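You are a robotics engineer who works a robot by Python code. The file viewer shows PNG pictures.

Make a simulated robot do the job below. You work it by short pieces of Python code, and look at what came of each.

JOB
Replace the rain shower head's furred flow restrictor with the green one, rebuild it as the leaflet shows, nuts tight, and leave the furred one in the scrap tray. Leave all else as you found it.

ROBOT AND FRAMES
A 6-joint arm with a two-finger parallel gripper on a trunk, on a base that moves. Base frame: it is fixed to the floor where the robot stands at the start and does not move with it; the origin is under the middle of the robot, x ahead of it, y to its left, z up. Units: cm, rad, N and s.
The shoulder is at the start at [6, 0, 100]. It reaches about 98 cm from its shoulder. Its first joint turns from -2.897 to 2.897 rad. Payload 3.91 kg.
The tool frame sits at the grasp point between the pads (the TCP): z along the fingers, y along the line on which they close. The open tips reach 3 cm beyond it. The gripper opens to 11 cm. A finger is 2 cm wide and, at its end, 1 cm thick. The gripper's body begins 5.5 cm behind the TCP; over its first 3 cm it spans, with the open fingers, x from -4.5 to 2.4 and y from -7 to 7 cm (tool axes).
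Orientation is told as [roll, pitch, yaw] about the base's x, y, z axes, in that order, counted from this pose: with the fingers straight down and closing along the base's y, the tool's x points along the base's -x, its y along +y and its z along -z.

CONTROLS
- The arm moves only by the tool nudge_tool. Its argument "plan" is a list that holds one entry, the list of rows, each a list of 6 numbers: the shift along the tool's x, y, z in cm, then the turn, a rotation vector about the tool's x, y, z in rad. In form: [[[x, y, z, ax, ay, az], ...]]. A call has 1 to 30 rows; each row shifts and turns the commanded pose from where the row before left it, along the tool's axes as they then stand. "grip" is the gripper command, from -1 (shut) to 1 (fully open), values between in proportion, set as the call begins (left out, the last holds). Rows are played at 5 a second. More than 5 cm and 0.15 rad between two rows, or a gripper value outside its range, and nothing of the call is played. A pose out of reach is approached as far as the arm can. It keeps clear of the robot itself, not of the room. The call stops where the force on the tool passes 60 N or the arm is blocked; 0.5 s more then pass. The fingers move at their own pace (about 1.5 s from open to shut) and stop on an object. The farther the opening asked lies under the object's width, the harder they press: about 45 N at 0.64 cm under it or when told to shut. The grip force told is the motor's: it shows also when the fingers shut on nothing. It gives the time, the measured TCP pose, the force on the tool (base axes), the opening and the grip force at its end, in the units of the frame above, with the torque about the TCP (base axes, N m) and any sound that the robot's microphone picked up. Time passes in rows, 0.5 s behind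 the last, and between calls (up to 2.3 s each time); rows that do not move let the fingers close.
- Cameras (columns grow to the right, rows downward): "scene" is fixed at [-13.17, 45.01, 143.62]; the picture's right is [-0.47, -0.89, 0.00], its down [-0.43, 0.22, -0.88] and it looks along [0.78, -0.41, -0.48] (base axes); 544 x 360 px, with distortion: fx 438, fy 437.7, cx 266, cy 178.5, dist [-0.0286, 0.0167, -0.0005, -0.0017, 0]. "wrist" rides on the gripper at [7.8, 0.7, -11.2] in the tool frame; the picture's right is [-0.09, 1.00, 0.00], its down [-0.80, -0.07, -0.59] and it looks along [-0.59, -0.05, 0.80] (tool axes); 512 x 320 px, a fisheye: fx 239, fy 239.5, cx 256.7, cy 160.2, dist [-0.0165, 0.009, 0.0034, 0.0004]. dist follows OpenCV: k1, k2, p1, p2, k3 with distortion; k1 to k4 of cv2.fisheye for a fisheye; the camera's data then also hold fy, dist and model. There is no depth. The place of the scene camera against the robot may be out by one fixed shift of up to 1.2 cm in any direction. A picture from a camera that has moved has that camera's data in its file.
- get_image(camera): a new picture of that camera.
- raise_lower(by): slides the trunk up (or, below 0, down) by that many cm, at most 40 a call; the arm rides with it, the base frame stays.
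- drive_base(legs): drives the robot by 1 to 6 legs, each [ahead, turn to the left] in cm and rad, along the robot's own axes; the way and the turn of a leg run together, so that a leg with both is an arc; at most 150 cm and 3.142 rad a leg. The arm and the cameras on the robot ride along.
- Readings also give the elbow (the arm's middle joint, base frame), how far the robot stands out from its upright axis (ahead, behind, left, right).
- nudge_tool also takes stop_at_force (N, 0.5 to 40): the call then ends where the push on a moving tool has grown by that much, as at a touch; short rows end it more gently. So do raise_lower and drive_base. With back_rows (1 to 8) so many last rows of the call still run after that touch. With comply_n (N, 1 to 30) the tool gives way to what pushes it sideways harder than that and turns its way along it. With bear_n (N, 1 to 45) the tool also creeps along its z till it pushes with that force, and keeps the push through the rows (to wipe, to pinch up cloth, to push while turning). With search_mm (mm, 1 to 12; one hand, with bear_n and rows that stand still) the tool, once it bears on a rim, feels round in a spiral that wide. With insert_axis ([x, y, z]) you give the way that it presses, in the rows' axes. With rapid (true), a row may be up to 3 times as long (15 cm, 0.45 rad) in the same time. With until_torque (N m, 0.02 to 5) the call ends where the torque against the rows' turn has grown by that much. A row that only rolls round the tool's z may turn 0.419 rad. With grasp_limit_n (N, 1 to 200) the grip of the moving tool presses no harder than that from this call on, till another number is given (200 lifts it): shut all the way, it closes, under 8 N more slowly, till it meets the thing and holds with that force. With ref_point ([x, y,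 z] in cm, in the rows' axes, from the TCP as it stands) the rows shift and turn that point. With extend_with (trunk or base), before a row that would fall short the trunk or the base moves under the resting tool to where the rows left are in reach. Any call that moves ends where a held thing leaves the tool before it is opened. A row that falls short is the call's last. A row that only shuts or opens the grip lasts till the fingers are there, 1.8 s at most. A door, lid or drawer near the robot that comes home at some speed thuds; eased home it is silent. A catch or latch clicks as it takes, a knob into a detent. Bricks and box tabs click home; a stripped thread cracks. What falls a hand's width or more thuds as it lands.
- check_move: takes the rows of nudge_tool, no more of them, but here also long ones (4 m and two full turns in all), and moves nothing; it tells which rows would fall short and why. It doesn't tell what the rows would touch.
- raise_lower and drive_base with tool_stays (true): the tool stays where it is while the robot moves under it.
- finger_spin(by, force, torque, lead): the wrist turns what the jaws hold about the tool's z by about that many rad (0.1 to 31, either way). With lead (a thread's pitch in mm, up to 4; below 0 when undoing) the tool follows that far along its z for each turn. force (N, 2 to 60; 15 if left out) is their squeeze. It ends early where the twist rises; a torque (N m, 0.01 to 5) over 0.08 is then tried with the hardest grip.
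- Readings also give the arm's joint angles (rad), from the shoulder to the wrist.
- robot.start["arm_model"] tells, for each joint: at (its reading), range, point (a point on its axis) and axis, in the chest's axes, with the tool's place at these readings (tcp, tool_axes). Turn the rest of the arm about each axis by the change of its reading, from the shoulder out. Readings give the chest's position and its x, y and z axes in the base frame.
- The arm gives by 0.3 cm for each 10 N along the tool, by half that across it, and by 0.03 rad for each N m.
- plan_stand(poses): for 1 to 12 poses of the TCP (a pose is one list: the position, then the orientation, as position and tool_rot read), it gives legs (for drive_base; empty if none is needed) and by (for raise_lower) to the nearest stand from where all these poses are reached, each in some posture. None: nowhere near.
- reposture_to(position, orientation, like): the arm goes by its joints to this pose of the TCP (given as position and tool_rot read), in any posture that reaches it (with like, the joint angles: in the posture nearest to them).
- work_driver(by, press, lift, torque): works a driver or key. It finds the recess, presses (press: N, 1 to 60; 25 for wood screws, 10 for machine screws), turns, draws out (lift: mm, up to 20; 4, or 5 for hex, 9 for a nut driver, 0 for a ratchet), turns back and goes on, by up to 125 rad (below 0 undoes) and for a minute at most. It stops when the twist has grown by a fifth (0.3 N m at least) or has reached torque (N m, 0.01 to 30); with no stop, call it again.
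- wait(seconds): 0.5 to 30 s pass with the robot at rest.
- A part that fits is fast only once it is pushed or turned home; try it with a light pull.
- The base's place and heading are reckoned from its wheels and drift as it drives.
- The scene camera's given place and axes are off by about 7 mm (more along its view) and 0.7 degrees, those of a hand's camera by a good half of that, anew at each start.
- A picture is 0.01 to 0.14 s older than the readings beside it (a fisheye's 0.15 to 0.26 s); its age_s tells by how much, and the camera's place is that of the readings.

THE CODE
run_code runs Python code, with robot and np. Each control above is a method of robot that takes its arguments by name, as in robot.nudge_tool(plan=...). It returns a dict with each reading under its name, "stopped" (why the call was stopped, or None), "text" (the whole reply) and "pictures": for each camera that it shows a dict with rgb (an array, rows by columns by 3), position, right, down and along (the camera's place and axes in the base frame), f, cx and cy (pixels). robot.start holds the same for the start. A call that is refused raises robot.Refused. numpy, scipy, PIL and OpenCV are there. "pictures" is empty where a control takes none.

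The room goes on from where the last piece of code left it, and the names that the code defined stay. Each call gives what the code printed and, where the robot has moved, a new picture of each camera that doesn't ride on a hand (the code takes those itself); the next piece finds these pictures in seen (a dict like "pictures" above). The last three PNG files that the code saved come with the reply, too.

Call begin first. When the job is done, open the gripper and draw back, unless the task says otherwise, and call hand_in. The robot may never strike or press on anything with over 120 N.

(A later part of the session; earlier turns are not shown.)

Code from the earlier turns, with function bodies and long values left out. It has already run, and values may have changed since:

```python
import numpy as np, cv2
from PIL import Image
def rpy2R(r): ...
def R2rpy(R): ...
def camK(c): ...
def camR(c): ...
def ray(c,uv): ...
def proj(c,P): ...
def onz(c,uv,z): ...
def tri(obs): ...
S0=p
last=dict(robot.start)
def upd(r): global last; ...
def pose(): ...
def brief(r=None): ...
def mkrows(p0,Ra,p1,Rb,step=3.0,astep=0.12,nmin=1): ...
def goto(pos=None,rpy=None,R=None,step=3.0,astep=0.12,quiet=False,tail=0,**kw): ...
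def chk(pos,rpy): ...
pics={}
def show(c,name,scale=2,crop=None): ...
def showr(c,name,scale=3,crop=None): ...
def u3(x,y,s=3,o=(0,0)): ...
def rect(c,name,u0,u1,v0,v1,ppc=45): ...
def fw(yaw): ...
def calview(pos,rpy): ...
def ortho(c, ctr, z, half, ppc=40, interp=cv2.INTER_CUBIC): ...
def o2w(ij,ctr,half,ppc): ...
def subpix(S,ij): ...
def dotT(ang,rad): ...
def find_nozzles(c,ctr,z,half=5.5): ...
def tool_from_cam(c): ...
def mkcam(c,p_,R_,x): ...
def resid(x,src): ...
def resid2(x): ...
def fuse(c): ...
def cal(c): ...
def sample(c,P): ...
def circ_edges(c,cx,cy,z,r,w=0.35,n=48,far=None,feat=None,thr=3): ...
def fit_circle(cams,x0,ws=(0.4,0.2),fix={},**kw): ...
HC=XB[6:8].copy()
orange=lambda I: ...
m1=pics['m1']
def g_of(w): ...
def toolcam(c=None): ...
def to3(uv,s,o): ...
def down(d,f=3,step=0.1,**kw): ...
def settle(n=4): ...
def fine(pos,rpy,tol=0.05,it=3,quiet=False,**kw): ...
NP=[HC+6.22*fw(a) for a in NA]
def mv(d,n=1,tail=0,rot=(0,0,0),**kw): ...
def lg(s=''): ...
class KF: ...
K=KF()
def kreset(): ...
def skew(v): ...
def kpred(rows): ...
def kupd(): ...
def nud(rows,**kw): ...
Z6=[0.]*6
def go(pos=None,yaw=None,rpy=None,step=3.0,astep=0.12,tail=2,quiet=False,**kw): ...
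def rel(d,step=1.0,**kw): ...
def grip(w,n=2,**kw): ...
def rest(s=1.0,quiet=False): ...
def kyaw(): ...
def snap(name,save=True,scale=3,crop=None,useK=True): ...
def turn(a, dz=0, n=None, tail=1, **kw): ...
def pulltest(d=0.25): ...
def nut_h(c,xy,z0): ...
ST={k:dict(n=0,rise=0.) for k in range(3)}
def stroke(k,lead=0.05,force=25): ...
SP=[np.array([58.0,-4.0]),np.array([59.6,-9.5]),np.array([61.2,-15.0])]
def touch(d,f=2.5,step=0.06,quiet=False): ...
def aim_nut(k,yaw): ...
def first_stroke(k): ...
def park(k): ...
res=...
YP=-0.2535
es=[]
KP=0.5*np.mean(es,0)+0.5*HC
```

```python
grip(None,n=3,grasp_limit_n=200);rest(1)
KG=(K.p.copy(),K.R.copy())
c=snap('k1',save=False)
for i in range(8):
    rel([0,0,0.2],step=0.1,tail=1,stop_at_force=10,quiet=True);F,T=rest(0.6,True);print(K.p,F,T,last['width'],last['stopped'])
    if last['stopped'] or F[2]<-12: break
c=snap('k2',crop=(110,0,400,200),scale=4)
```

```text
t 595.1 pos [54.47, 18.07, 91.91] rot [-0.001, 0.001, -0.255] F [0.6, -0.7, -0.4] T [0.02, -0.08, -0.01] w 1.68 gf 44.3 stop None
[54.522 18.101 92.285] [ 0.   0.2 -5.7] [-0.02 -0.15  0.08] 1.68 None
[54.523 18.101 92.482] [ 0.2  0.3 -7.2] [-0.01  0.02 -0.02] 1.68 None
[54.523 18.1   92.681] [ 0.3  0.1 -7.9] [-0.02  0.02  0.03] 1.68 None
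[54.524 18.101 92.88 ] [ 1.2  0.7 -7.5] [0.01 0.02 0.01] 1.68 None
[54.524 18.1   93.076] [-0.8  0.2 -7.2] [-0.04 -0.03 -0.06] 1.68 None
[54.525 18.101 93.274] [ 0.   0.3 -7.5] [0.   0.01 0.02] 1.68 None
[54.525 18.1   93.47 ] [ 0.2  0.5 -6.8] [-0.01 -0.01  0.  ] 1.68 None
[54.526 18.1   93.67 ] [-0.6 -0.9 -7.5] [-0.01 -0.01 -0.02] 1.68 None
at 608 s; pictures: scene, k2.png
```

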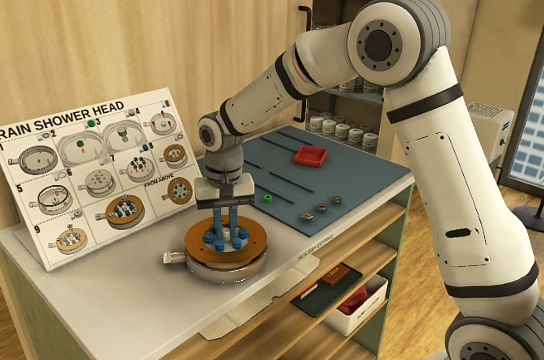

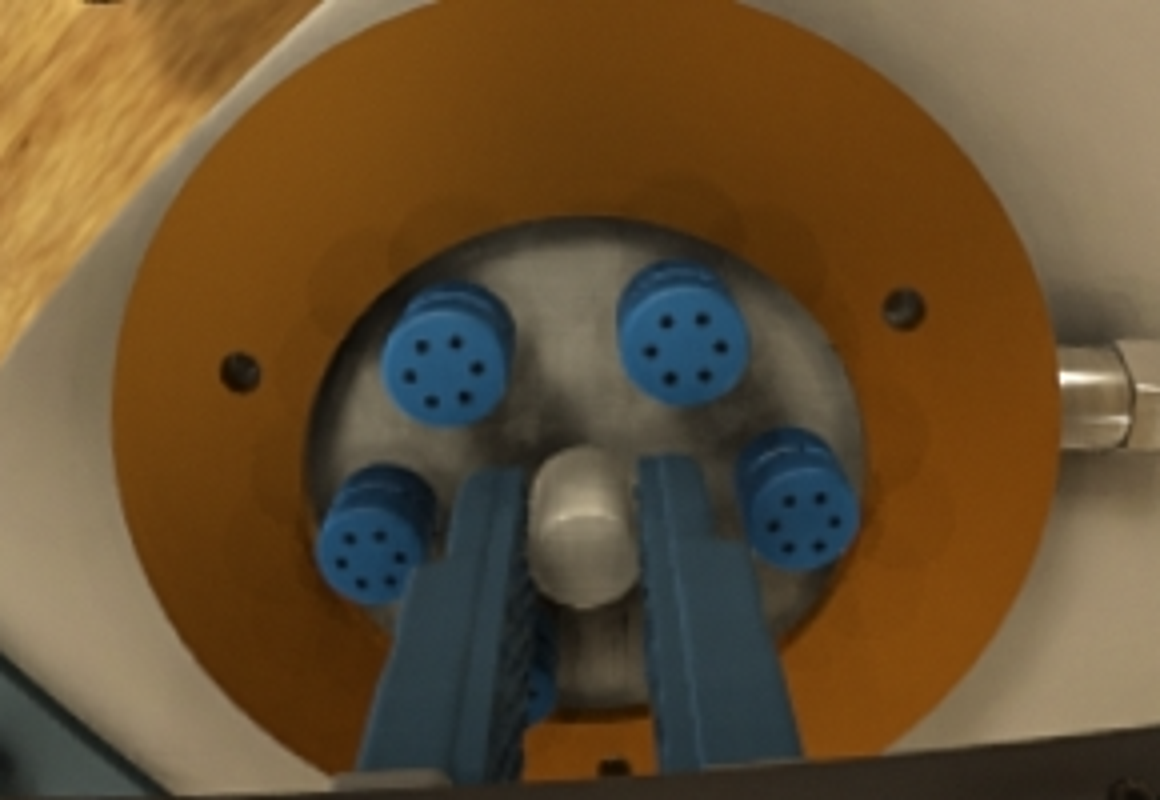

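```python
def smooth(pos,n=None,vmax=1.6,tail=2,quiet=False,**kw):
    d=np.array(pos,float)-K.p;L=np.linalg.norm(d)
    n=n or int(np.clip(np.ceil(L*np.pi/2/vmax),6,30-tail))
    s=(1-np.cos(np.pi*np.arange(n+1)/n))/2
    v=K.R.T@d
    r=nud([[*(v*(s[i+1]-s[i])),0,0,0] for i in range(n)]+[Z6]*tail,**kw)
    if not quiet: brief()
    return r
smooth(K.p+[0,0,3.3],n=10)
STK=np.array([69.0,-23.5])
smooth([*STK,97.0],n=28)
c=snap('k3',scale=3)
```

```text
t 610.6 pos [54.69, 18.03, 97.0] rot [-0.001, 0.0, -0.255] F [0.2, -0.2, -7.2] T [-0.01, 0.03, 0.01] w 1.68 gf 45.1 stop None
t 617.5 pos [69.06, -23.45, 97.25] rot [-0.001, 0.002, -0.255] F [0.9, 1.6, -7.5] T [-0.04, 0.01, 0.01] w 1.68 gf 44.9 stop None
at 617 s; pictures: scene, k3.png
```

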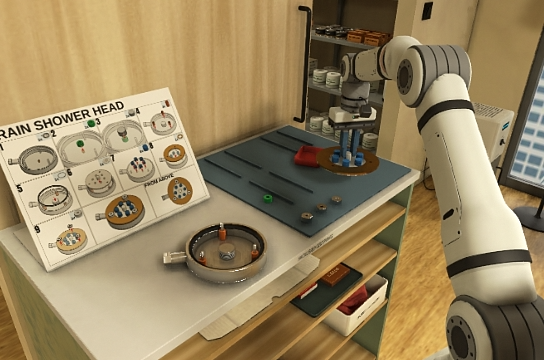

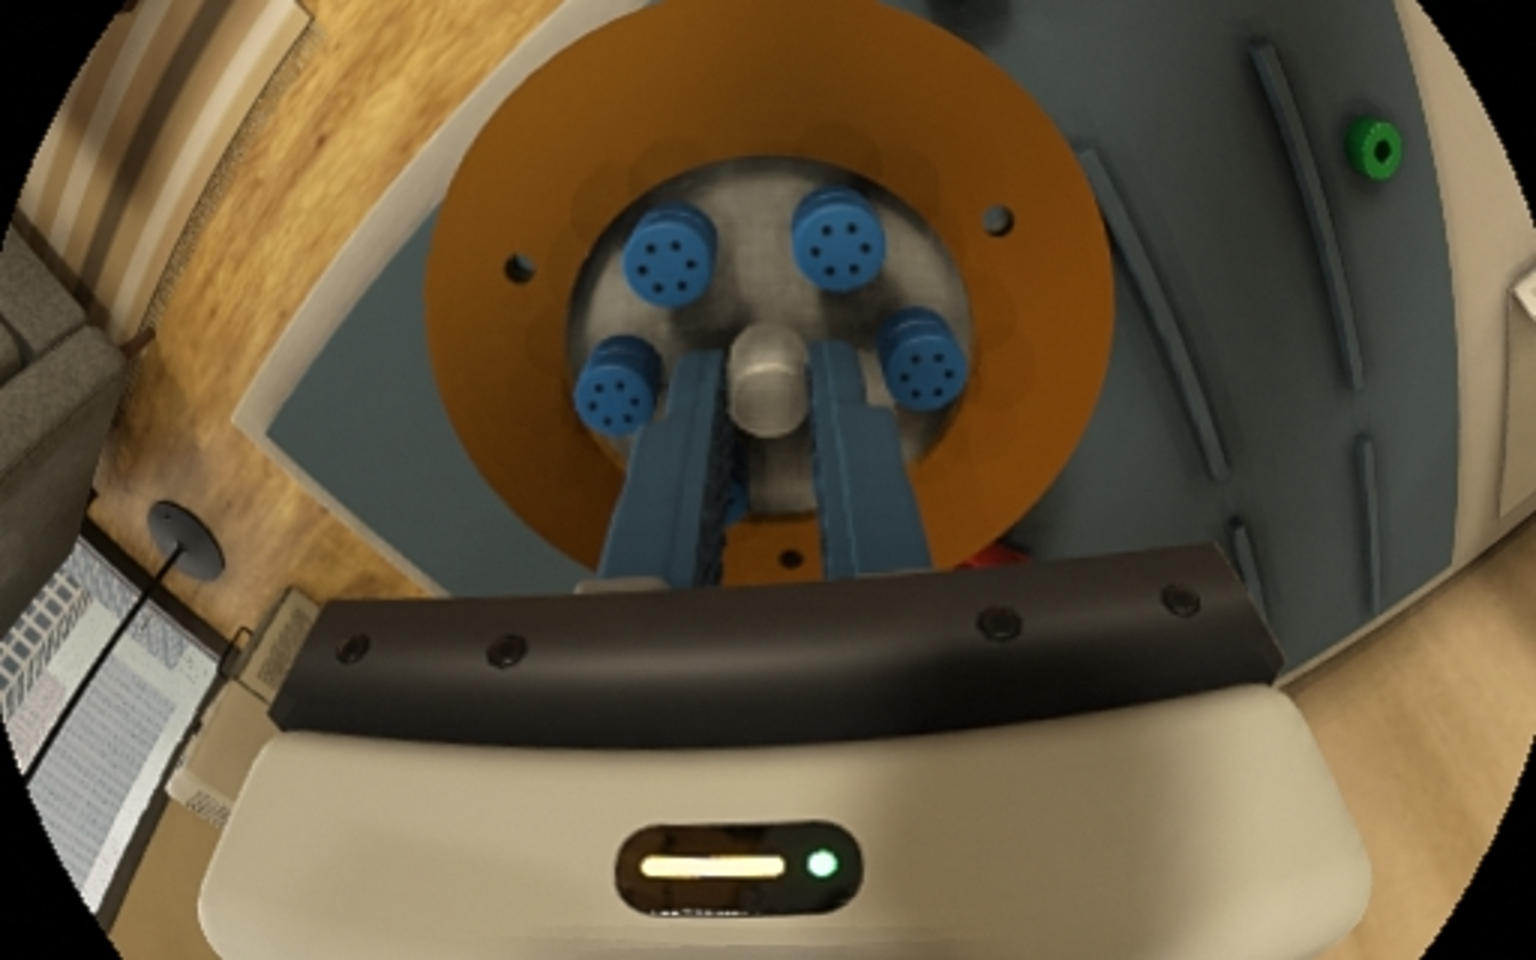

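```python
smooth([*STK,92],n=14)
c=snap('k4',scale=2)
r=go([*STK,90.3],step=0.15,stop_at_force=3)
if not r['stopped']:
    touch(1.2,f=4,step=0.05)
for i in range(6):
    F,T=rest(0.8)
    if F[2]>-0.8: break
    rel([0,0,-0.06],tail=1,quiet=True)
c=snap('k5',scale=2)
```

```text
t 620.9 pos [68.9, -23.54, 92.19] rot [-0.001, 0.002, -0.255] F [-0.1, 0.9, -7.8] T [0.03, 0.0, -0.03] w 1.68 gf 45.2 stop None
t 624.0 pos [69.11, -23.59, 90.79] rot [-0.001, 0.0, -0.255] F [0.0, 0.3, -5.8] T [0.07, -0.01, 0.05] w 1.68 gf 45.3 stop stopped in row 13: the force on the tool changed by as much as was asked; the commanded pose now lies on the row's line, as far along as the tool got
t 624.8 pos [69.12, -23.59, 90.79] rot [-0.001, 0.0, -0.255] F [-0.1, -0.2, -7.0] T [-0.02, -0.04, 0.0] w 1.68 gf 45.0 stop None
t 626.7 pos [69.09, -23.62, 90.79] rot [-0.001, 0.0, -0.255] F [-1.2, 0.2, -0.9] T [0.03, -0.05, -0.02] w 1.68 gf 44.7 stop None
t 628.0 pos [69.09, -23.62, 90.79] rot [-0.001, 0.0, -0.255] F [-0.1, 0.9, 1.1] T [-0.08, -0.08, -0.02] w 1.68 gf 45.6 stop None
at 628 s; pictures: scene, k4.png, k5.png
```

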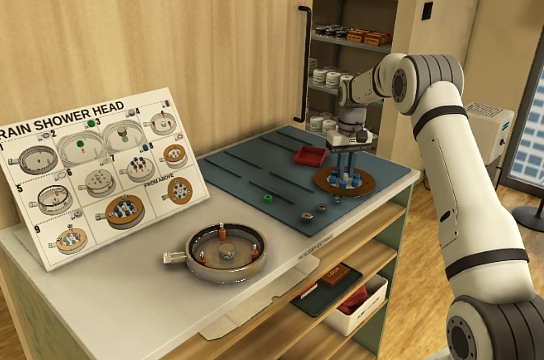

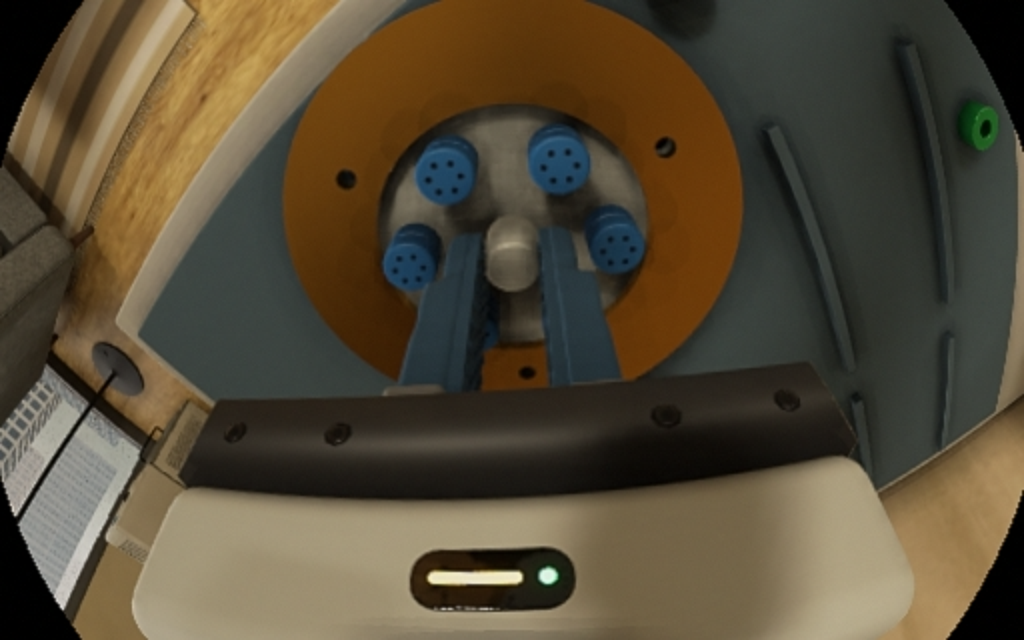

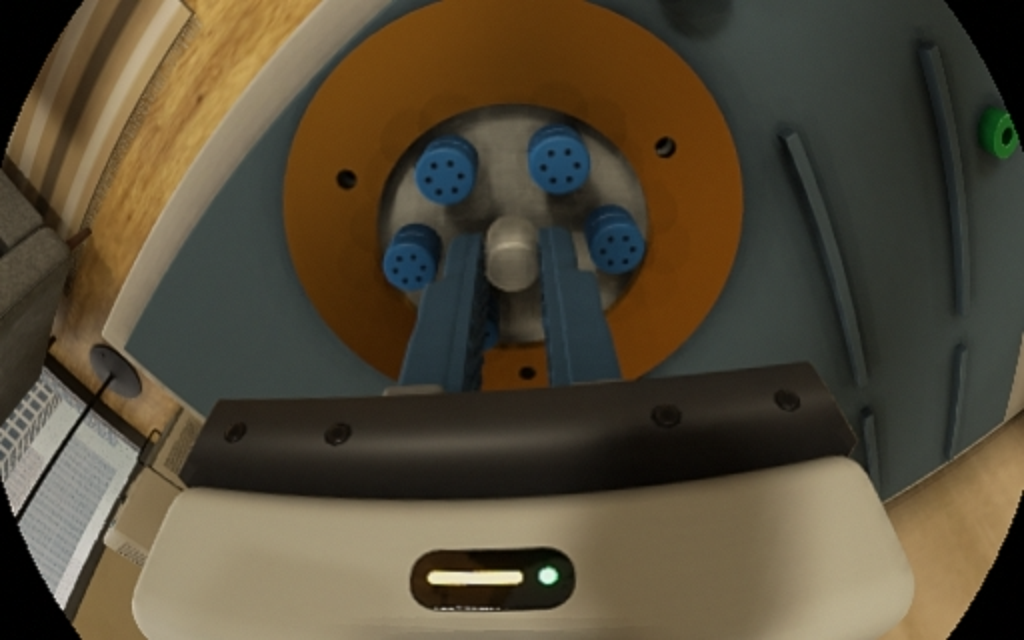

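```python
print(K.p,last['text'])
sc=robot.get_image(camera='scene')['pictures']['scene']
show(sc,'sc',8,(290,130,410,230))
show(sc,'sc2',10,(170,205,290,300))
def rock(ax,a):
    w=np.zeros(3);w[ax]=a
    nud([[0,0,0,*w],Z6,Z6],ref_point=[0,0,0]) if False else nud([[*(-np.cross(w,[0,0,4.5])),*w],Z6,Z6])
    F,T=rest(0.6,True);print(ax,a,F,T,last['tool_rot'])
for ax in (0,1):
    rock(ax,0.012);rock(ax,-0.012);rock(ax,-0.012);rock(ax,0.012)
```

```text
[ 69.01  -23.509  90.701] clock: 628.0
position: [69.09, -23.62, 90.79]
tool_rot: [-0.001, 0.0, -0.255]
wrist_force: [-0.1, 0.9, 1.1]
mean force: [-0.83, 0.17, 0.35]
torque: [-0.08, -0.08, -0.02]
width: 1.68
finger_force: 45.6
joint angles: [0.358, 0.84, 0.0, 1.173, -0.002, 1.129, -0.101]
elbow: [36.48, -11.31, 123.59]
trunk travel left (down, up): [-42.3, 18.7]
robot x, y, heading: [0.1, 0.58, -0.001]
stands out: [74.3, 26.0, 26.3, 29.6]
chest position: [-0.04, -0.13, 99.89]
chest axes: [[1.0, 0.0001, -0.0001], [-0.0001, 1.0, 0.0], [0.0001, 0.0, 1.0]]
0 0.012 [ 1.7 -1.7  1. ] [ 0.1  -0.11 -0.03] [-0.003, 0.0, -0.255]
0 -0.012 [ 0.2 -0.6  1. ] [ 0.04  0.05 -0.03] [-0.003, 0.0, -0.255]
0 -0.012 [0.9 1.2 0.6] [-0.23 -0.02  0.  ] [-0.001, 0.0, -0.255]
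0 0.012 [-1.7 -0.3 -2. ] [0.14 0.18 0.06] [-0.001, 0.0, -0.255]
1 0.012 [-1.2 -0.3 -0.4] [-0.06 -0.06  0.  ] [0.002, 0.006, -0.256]
1 -0.012 [ 0.6 -0.3  0.9] [ 0.03  0.18 -0.01] [-0.002, 0.002, -0.258]
1 -0.012 [-0.6 -0.1 -1.7] [0.09 0.15 0.03] [-0.001, -0.005, -0.256]
1 0.012 [-1.5  0.5 -1.6] [-0.04  0.18 -0.02] [-0.002, -0.005, -0.259]
at 638 s; pictures: scene, sc.png, sc2.png
```

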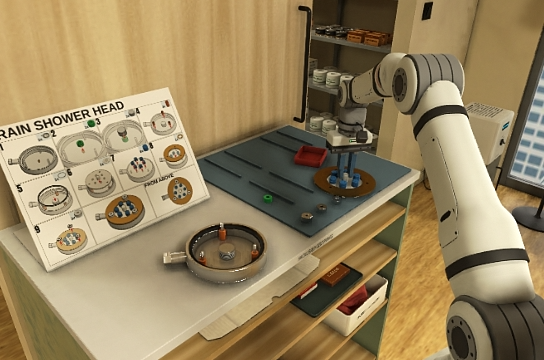

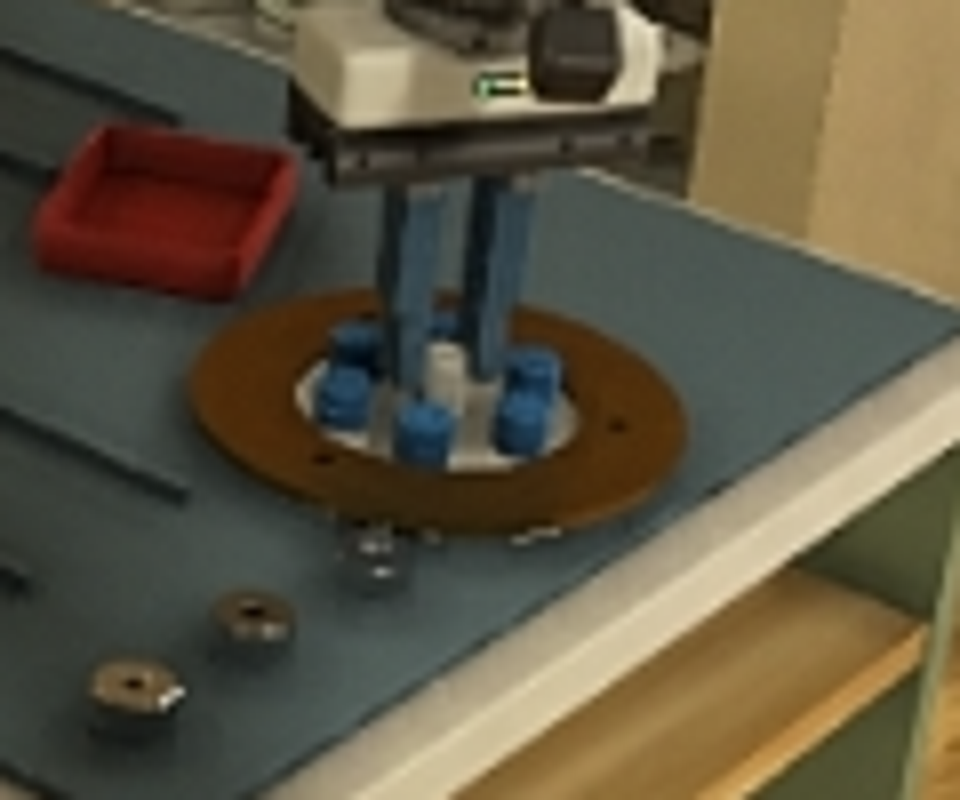

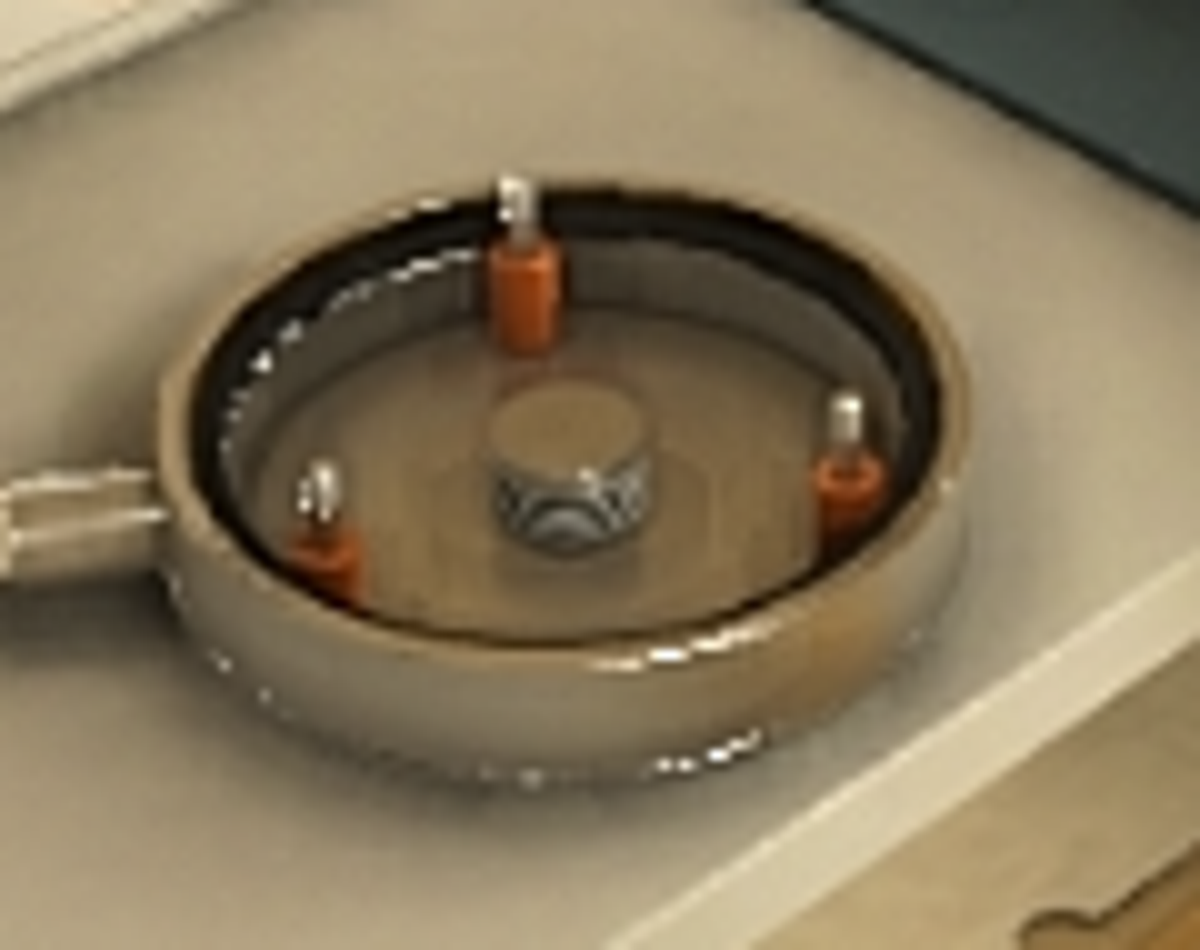

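```python
k3,k4,k5=pics['k3'],pics['k4'],pics['k5']
for nm,a,b,c_,d in [('rail2 near',(1087,150),(772,127),(790,133),(m1,u3(589,246))),('rail1 near',(1262,44),(906,44),(929,47),(m1,u3(810,221))),('green',(1382,150),(986,128),(1007,135),(m1,u3(913,360)))]:
    print(nm,tri([(k3,u3(*a)),d]),tri([(k4,u3(*b,2)),d]),tri([(k5,u3(*c_,2)),d]))
for c in (pics['k1'],k5):
    print(c['tcp'][0], fit_circle([c],[*c['tcp'][0][:2],c['tcp'][0][2]-3.3,8.5],ws=(0.4,0.2),feat=lambda I:-orange(I),fix={3:8.51}))
print('nut2',proj(S0,[61.2,-15.05,87.1]),'ring',proj(S0,[69,-23.5,87.4]),proj(S0,[69,-23.5,86.3]))
im=np.array(Image.open('sc.png')).copy()
for z,col in ((87.4,(255,0,0)),(86.3,(0,255,0))):
    a=np.linspace(0,2*np.pi,40);uv=to3(proj(S0,np.c_[69+8.5*np.cos(a),-23.5+8.5*np.sin(a),a*0+z]),8,(290,130))
    for x,y in uv: cv2.circle(im,(int(x),int(y)),2,col,-1)
for s in SP:
    x,y=to3(proj(S0,[*s,87.1]),8,(290,130));cv2.circle(im,(int(x),int(y)),3,(255,0,0),-1)
Image.fromarray(im).save('sc.png')
```

```text
rail2 near (array([ 67.919, -12.632,  86.809]), [array([-0.1, -0.2]), array([-0. ,  0.2])]) (array([ 67.983, -12.678,  86.594]), [array([-0. , -0.2]), array([-0. ,  0.1])]) (array([ 68.001, -12.683,  86.577]), [array([-0.1, -0.3]), array([-0.1,  0.2])])
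rail1 near (array([65.563, -5.087, 86.58 ]), [array([0.1, 0.3]), array([ 0. , -0.3])]) (array([65.618, -5.062, 86.385]), [array([0.1, 0.4]), array([ 0.1, -0.3])]) (array([65.634, -5.066, 86.435]), [array([0., 0.]), array([ 0., -0.])])
green (array([69.766, -0.151, 87.265]), [array([-0. , -0.1]), array([-0. ,  0.1])]) (array([69.788, -0.129, 87.185]), [array([-0., -0.]), array([-0.,  0.])]) (array([69.798, -0.138, 87.216]), [array([-0. , -0.3]), array([-0.1,  0.2])])
[54.51  18.095 92.04 ] (array([54.481, 18.156, 88.796,  8.51 ]), 29, np.float64(0.011))
[ 69.09  -23.628  90.79 ] (array([ 68.993, -23.54 ,  86.963,   8.51 ]), 31, np.float64(0.011))
nut2 [340.293 195.216] ring [348.623 173.668] [348.256 177.218]
at 638 s; pictures: sc.png
```

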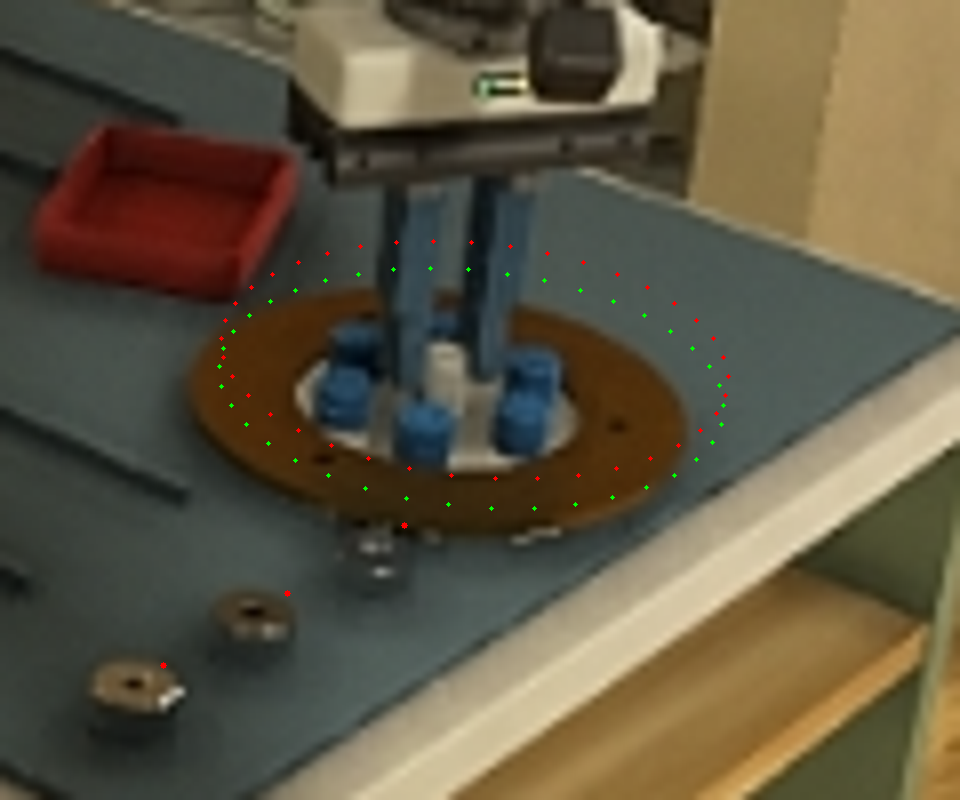

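```python
STKp=K.p.copy()
c=snap('k6',save=False)
grip(2.4);rest(1)
c=snap('k7',save=False)
rel([0,0,2.5],step=0.5)
V3=[]
for yaw,d,z in [(YP,0.0,94),(0.8,0,94),(-1.3,0,94),(YP,-0.5,95)]:
    go([*(STK+d*fw(yaw)),z+0.5],yaw,quiet=True,grip=1);go([*(STK+d*fw(yaw)),z],yaw,quiet=True)
    V3.append(snap('r',save=False))
brief()
print('ring outer',fit_circle(V3,[*STK,86.6,8.5],ws=(0.6,0.4,0.2),feat=lambda I:-orange(I),far=1))
print('knob',fit_circle(V3,[*STK,88.5,0.89],ws=(0.4,0.2),feat=lambda I:-I.mean(-1),far=1))
Image.fromarray(np.hstack([ortho(V3[i],STK,86.5,9.5,42) for i in (0,1)])).save('m.png')
Image.fromarray(np.hstack([pics[n]['rgb'][0:200,120:390] for n in ('k2','k3','k7')])).resize((1620,400),Image.BICUBIC).save('m2.png')
```

```text
t 640.6 pos [69.06, -23.56, 90.75] rot [-0.002, -0.005, -0.259] F [0.0, 0.1, -0.6] T [-0.01, 0.0, 0.0] w 2.39 gf 0.1 stop None
t 642.1 pos [69.05, -23.38, 92.99] rot [-0.002, -0.005, -0.259] F [0.8, 0.1, -0.4] T [0.02, -0.02, -0.01] w 2.39 gf 0.1 stop None
t 655.7 pos [68.56, -23.42, 95.01] rot [0.0, 0.0, -0.255] F [-0.2, 0.5, -0.5] T [0.02, -0.07, -0.02] w 10.99 gf 0.0 stop None
ring outer (array([ 69.067, -23.489,  86.85 ,   8.564]), 169, np.float64(0.04))
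knob (array([ 69.087, -23.566,  88.683,   0.891]), 104, np.float64(0.041))
at 656 s; pictures: scene, m.png, m2.png
```

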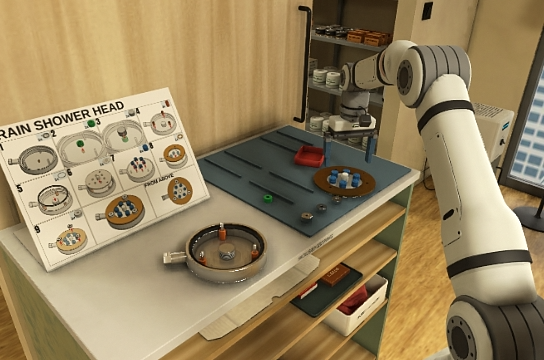

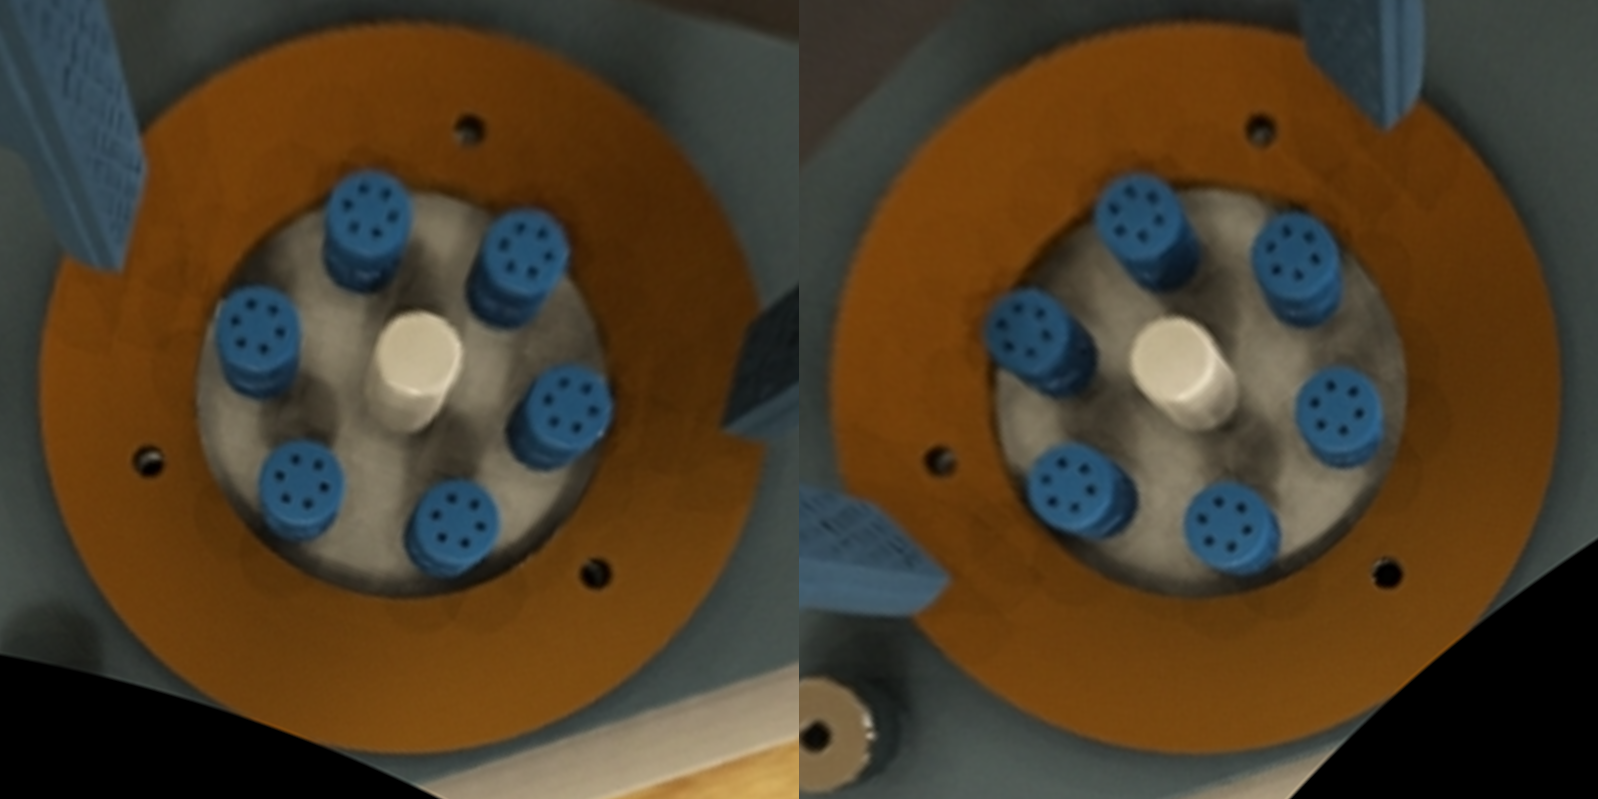

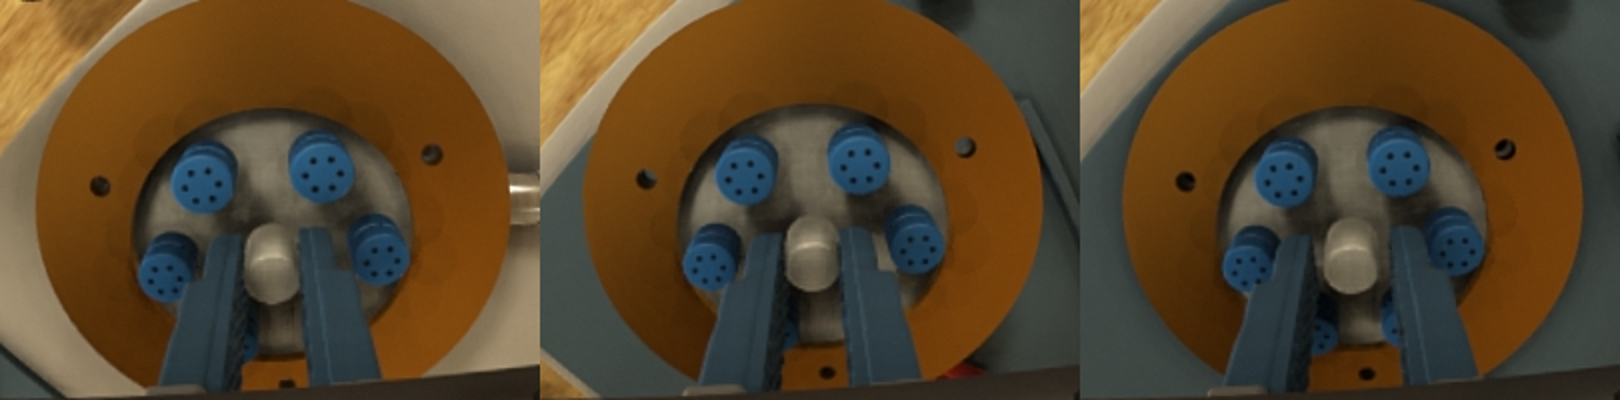

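```python
go([*STK,98],YP,quiet=True)
go([*HC,98],YP,quiet=True)
V4=[]
for yaw,d,z in [(YP,0.0,95),(-1.3,0,95),(-2.3,0,95),(0.8,0,95),(1.84,0,95),(2.8,0,95),(0.27,-1,94)]:
    go([*(HC+d*fw(yaw)),z+0.5],yaw,quiet=True,astep=0.14);go([*(HC+d*fw(yaw)),z],yaw,quiet=True)
    V4.append(snap('r',save=False))
brief()
show(V4[-1],'h',5,(110,0,400,200))
Image.fromarray(np.hstack([ortho(V4[i],HC,87.5,9.5,42) for i in (0,4)])).save('m.png')
```

```text
t 683.4 pos [53.65, 17.65, 93.79] rot [0.0, 0.002, 0.272] F [0.9, -0.5, -0.2] T [-0.02, -0.02, -0.01] w 10.99 gf 0.0 stop None
at 683 s; pictures: scene, h.png, m.png
```

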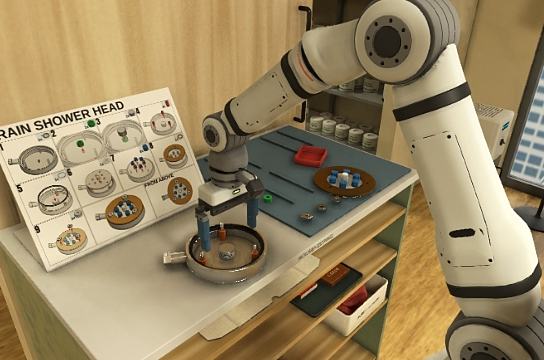

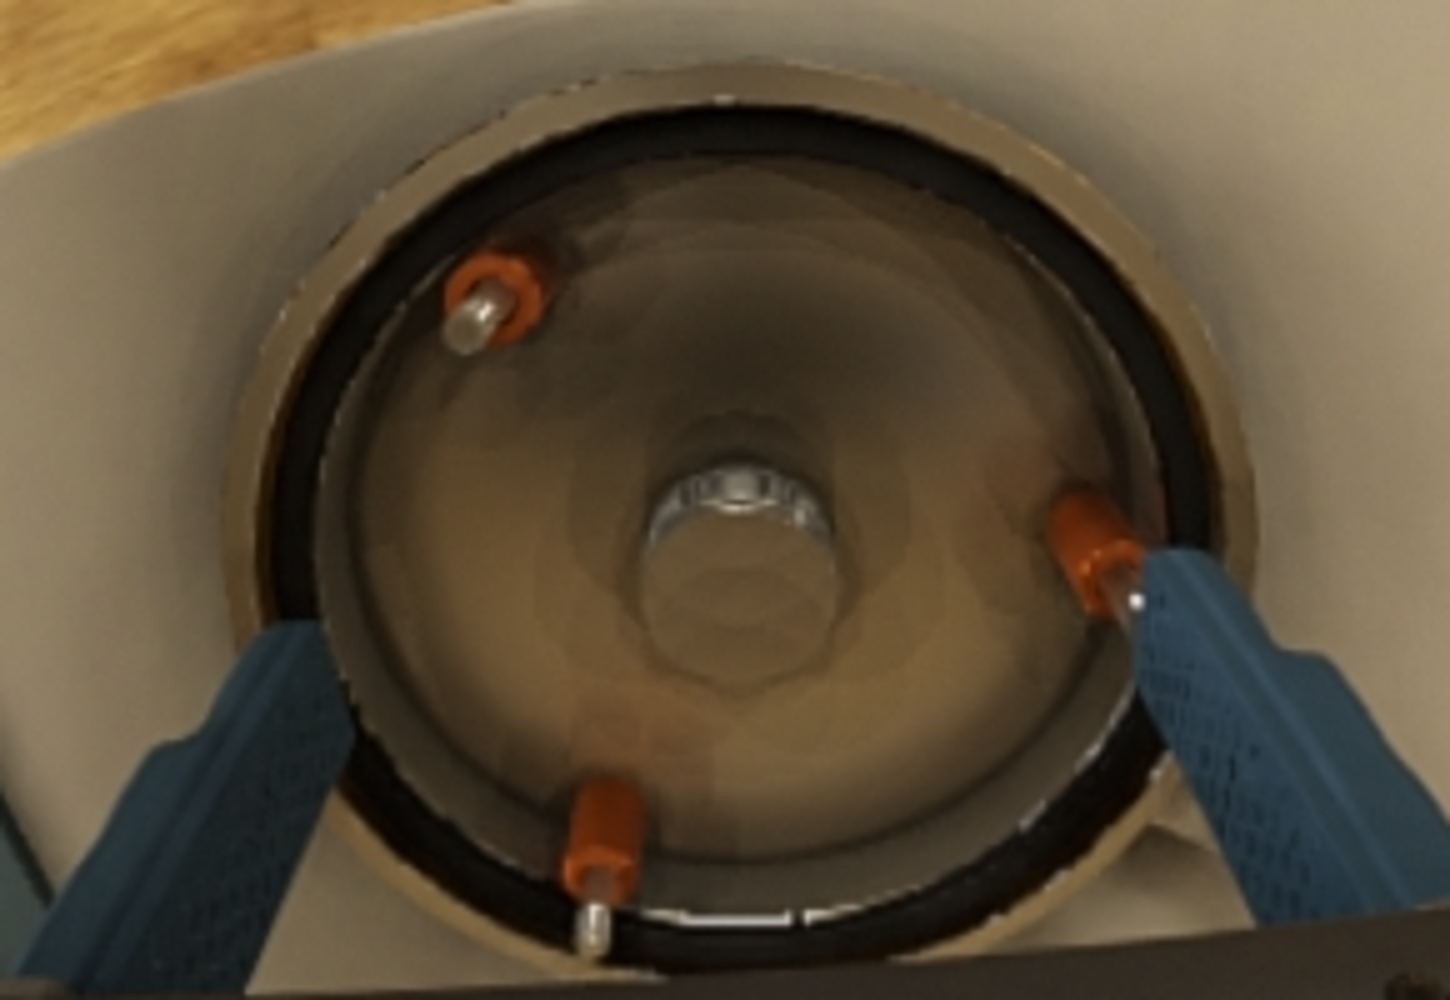

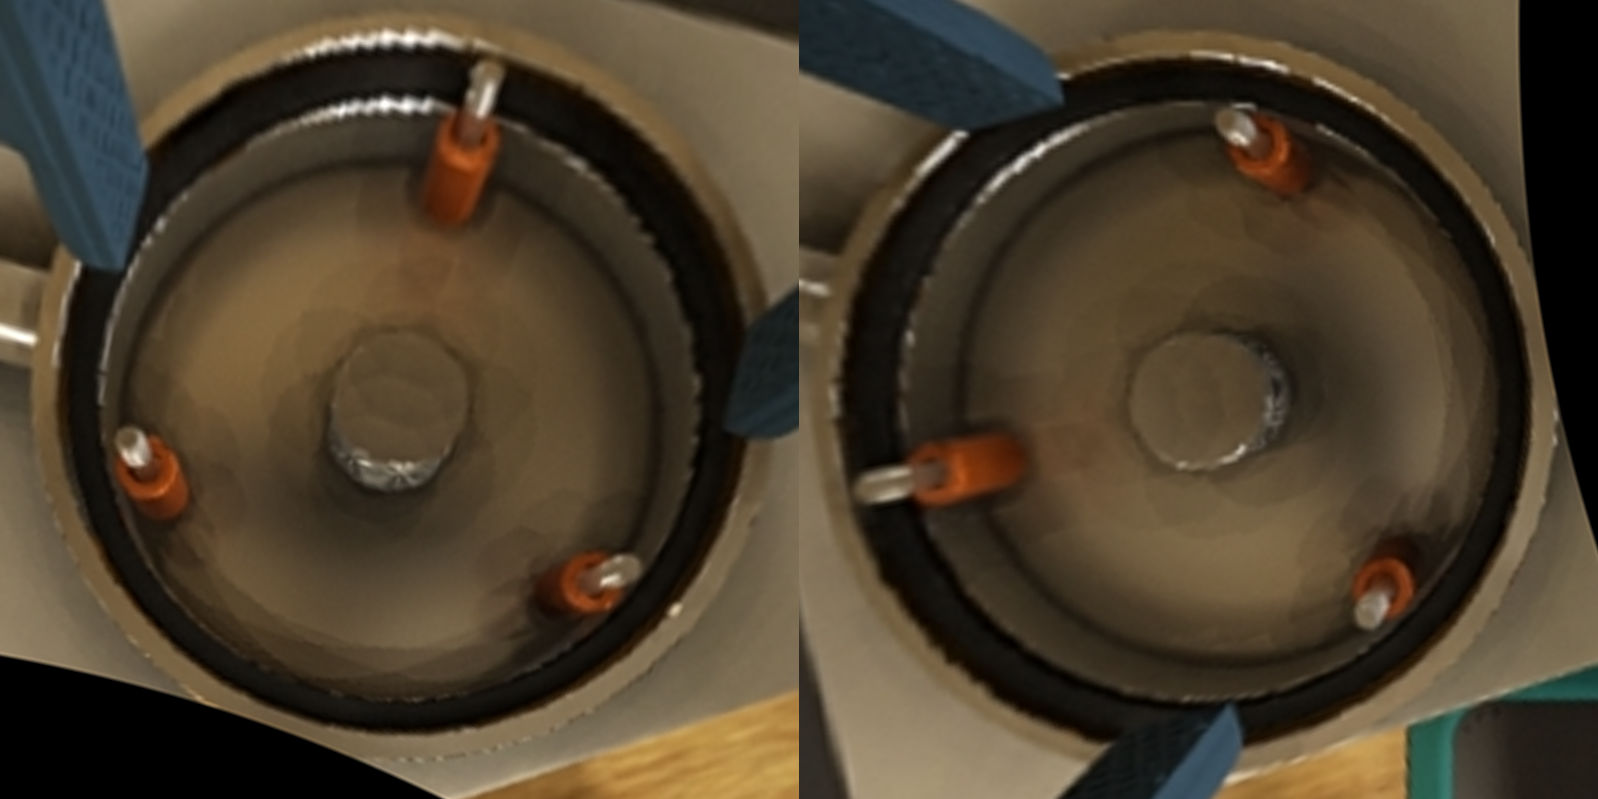

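```python
print('cap',fit_circle(V4,[*HC,87.45,1.6],ws=(0.3,0.2,0.15),far=1,thr=1))
print('seal inner',fit_circle(V4,[*HC,87.6,7.1],ws=(0.3,0.2),far=-1,feat=lambda I:-I.mean(-1)))
print('rim inner',fit_circle(V4,[*HC,88.3,7.9],ws=(0.3,0.2),far=-1,feat=lambda I:I.mean(-1)))
grip(4.3)
go([*HC,93],YP,quiet=True)
go([*HC,91.2],YP,step=0.6)
c=snap('cap0',crop=(150,30,360,200),scale=5)
r=go([*HC,89.6],YP,step=0.2,stop_at_force=3)
if not r['stopped']: touch(1.2,step=0.05)
rest(0.8);ZF=K.p[2];print(K.p)
rel([0,0,0.35])
c=snap('cap1',crop=(150,30,360,200),scale=5)
```

```text
cap (array([54.49 , 18.086, 87.56 ,  1.611]), 189, np.float64(0.026))
seal inner (array([54.526, 18.115, 88.528,  7.16 ]), 44, np.float64(0.027))
Traceback (most recent call last):
  File "code41", line 4, in <module>
    print('rim inner',fit_circle(V4,[*HC,88.3,7.9],ws=(0.3,0.2),far=-1,feat=lambda I:I.mean(-1)))
                      ~~~~~~~~~~^^^^^^^^^^^^^^^^^^^^^^^^^^^^^^^^^^^^^^^^^^^^^^^^^^^^^^^^^^^^^^^^
  File "code14", line 48, in fit_circle
    O_=np.vstack([np.tile(o,(len(d),1)) for o,d in E]);D=np.vstack([d for o,d in E])
ValueError: need at least one array to concatenate
at 683 s; pictures: none, as the robot has not moved
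```

```python
grip(4.3)
CP=np.array([54.51,18.10])
go([*CP,93],YP,quiet=True)
go([*CP,91.2],YP,step=0.6)
c=snap('cap0',crop=(150,30,360,200),scale=5)
r=go([*CP,89.6],YP,step=0.2,stop_at_force=3)
if not r['stopped']: touch(1.2,step=0.05)
rest(0.8);ZF=K.p[2];print(K.p)
rel([0,0,0.35])
c=snap('cap1',crop=(150,30,360,200),scale=5)
```

```text
t 687.9 pos [54.46, 18.0, 91.1] rot [0.0, -0.004, -0.252] F [0.2, 0.4, -0.6] T [-0.05, 0.02, 0.01] w 4.29 gf 0.1 stop None
t 690.1 pos [54.52, 17.97, 89.62] rot [0.0, -0.004, -0.252] F [-0.2, 0.5, -0.7] T [0.02, 0.0, 0.0] w 4.29 gf 0.0 stop None
t 694.8 pos [54.52, 18.03, 88.49] rot [0.0, -0.004, -0.252] F [-0.4, -0.4, 0.9] T [0.0, 0.05, 0.02] w 4.29 gf 0.1 stop stopped in row 21: the force on the tool changed by as much as was asked; the commanded pose now lies on the row's line, as far along as the tool got
t 695.6 pos [54.52, 18.03, 88.49] rot [0.0, -0.004, -0.252] F [0.4, -0.1, -0.6] T [0.01, 0.01, -0.01] w 4.29 gf 0.0 stop None
[54.511 18.09  88.49 ]
t 696.2 pos [54.48, 18.06, 88.93] rot [0.0, -0.004, -0.252] F [-0.1, -0.1, 0.1] T [0.01, -0.01, 0.0] w 4.29 gf 0.0 stop None
at 696 s; pictures: scene, cap0.png, cap1.png
```

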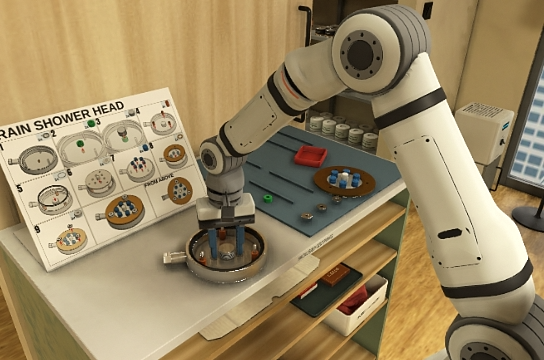

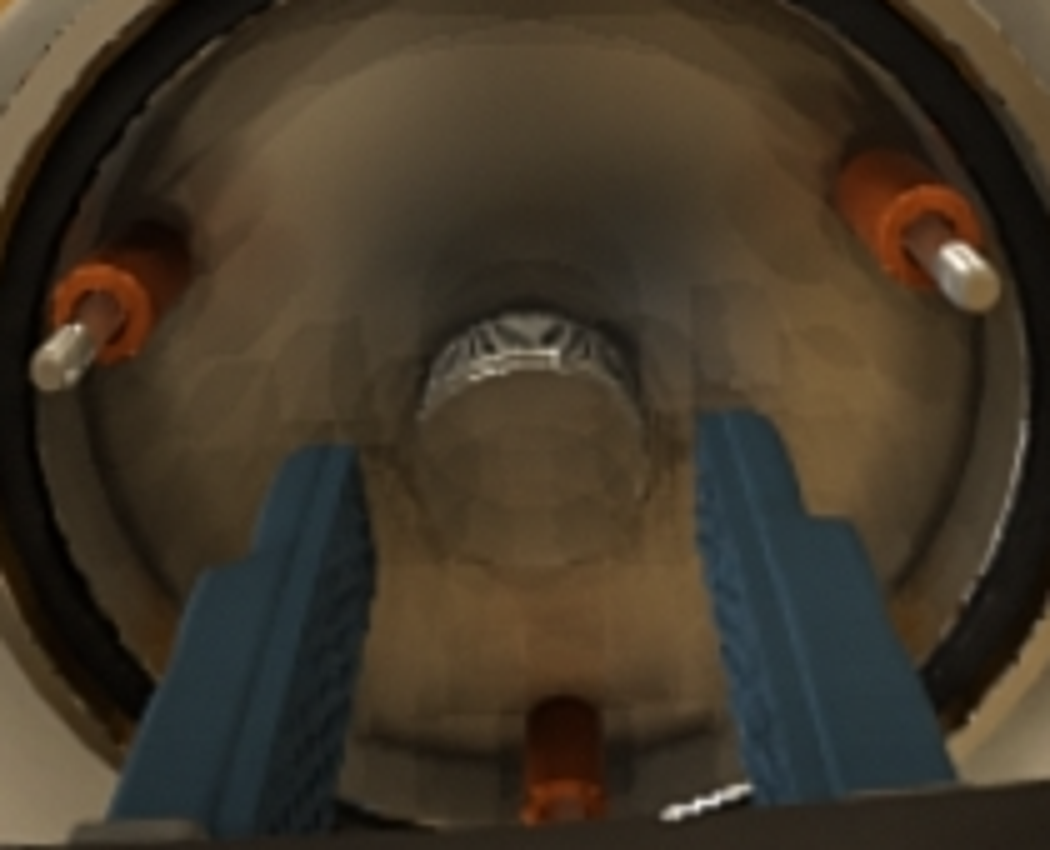

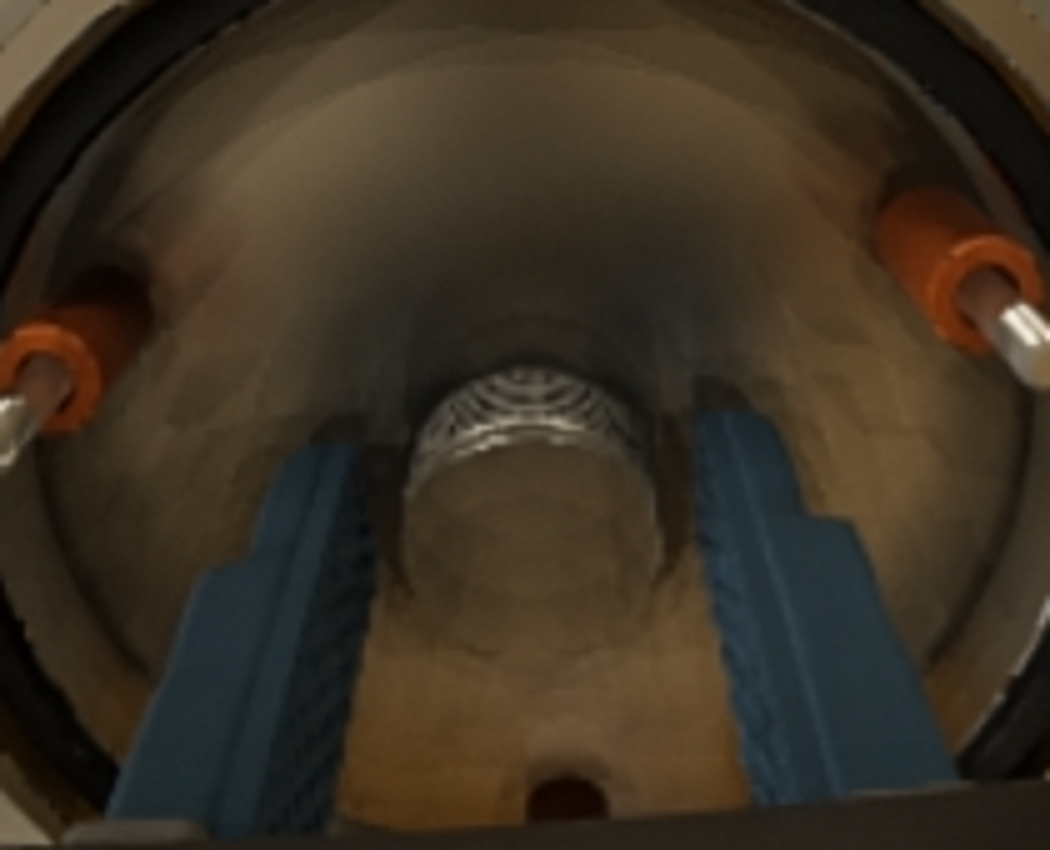

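```python
grip(None,n=3,grasp_limit_n=18);rest(1)
CG=K.p.copy();print(CG)
c=snap('cap2',save=False)
for i in range(7):
    rel([0,0,0.3],step=0.1,tail=1,stop_at_force=8,quiet=True);F,T=rest(0.6,True);print(K.p,F,T,last['width'],last['stopped'])
    if last['stopped'] or F[2]<-8: break
if not last['stopped']: rel([0,0,4],step=0.6)
c=snap('cap3',crop=(150,30,360,200),scale=5)
```

```text
t 698.6 pos [54.53, 18.04, 89.05] rot [-0.001, -0.004, -0.252] F [-0.8, -0.3, 0.7] T [-0.01, -0.01, 0.02] w 3.11 gf 16.3 stop None
[54.51  18.083 88.959]
[54.525 18.08  89.236] [ 0.   1.1 -0.4] [-0.03  0.02 -0.03] 3.11 None
[54.537 18.077 89.535] [ 0.1 -0.5 -1.1] [-0.02 -0.04  0.  ] 3.11 None
[54.545 18.079 89.841] [0.7 0.3 0.5] [-0.02 -0.04 -0.01] 3.11 None
[54.544 18.089 90.159] [-0.1  0.3  0.7] [ 0.   -0.01  0.  ] 3.11 None
[54.543 18.085 90.455] [ 1.3 -0.3 -1.1] [-0.03  0.04 -0.05] 3.11 None
[54.531 18.09  90.761] [ 0.8 -0.5  0.2] [-0.02  0.03  0.01] 3.11 None
[54.526 18.094 91.075] [ 0.6  0.5 -0.5] [-0.01 -0.02  0.03] 3.11 None
t 711.9 pos [54.47, 18.23, 95.05] rot [-0.001, -0.004, -0.252] F [0.7, 0.3, 0.0] T [-0.02, 0.01, 0.0] w 3.11 gf 16.9 stop None
at 712 s; pictures: scene, cap3.png
```

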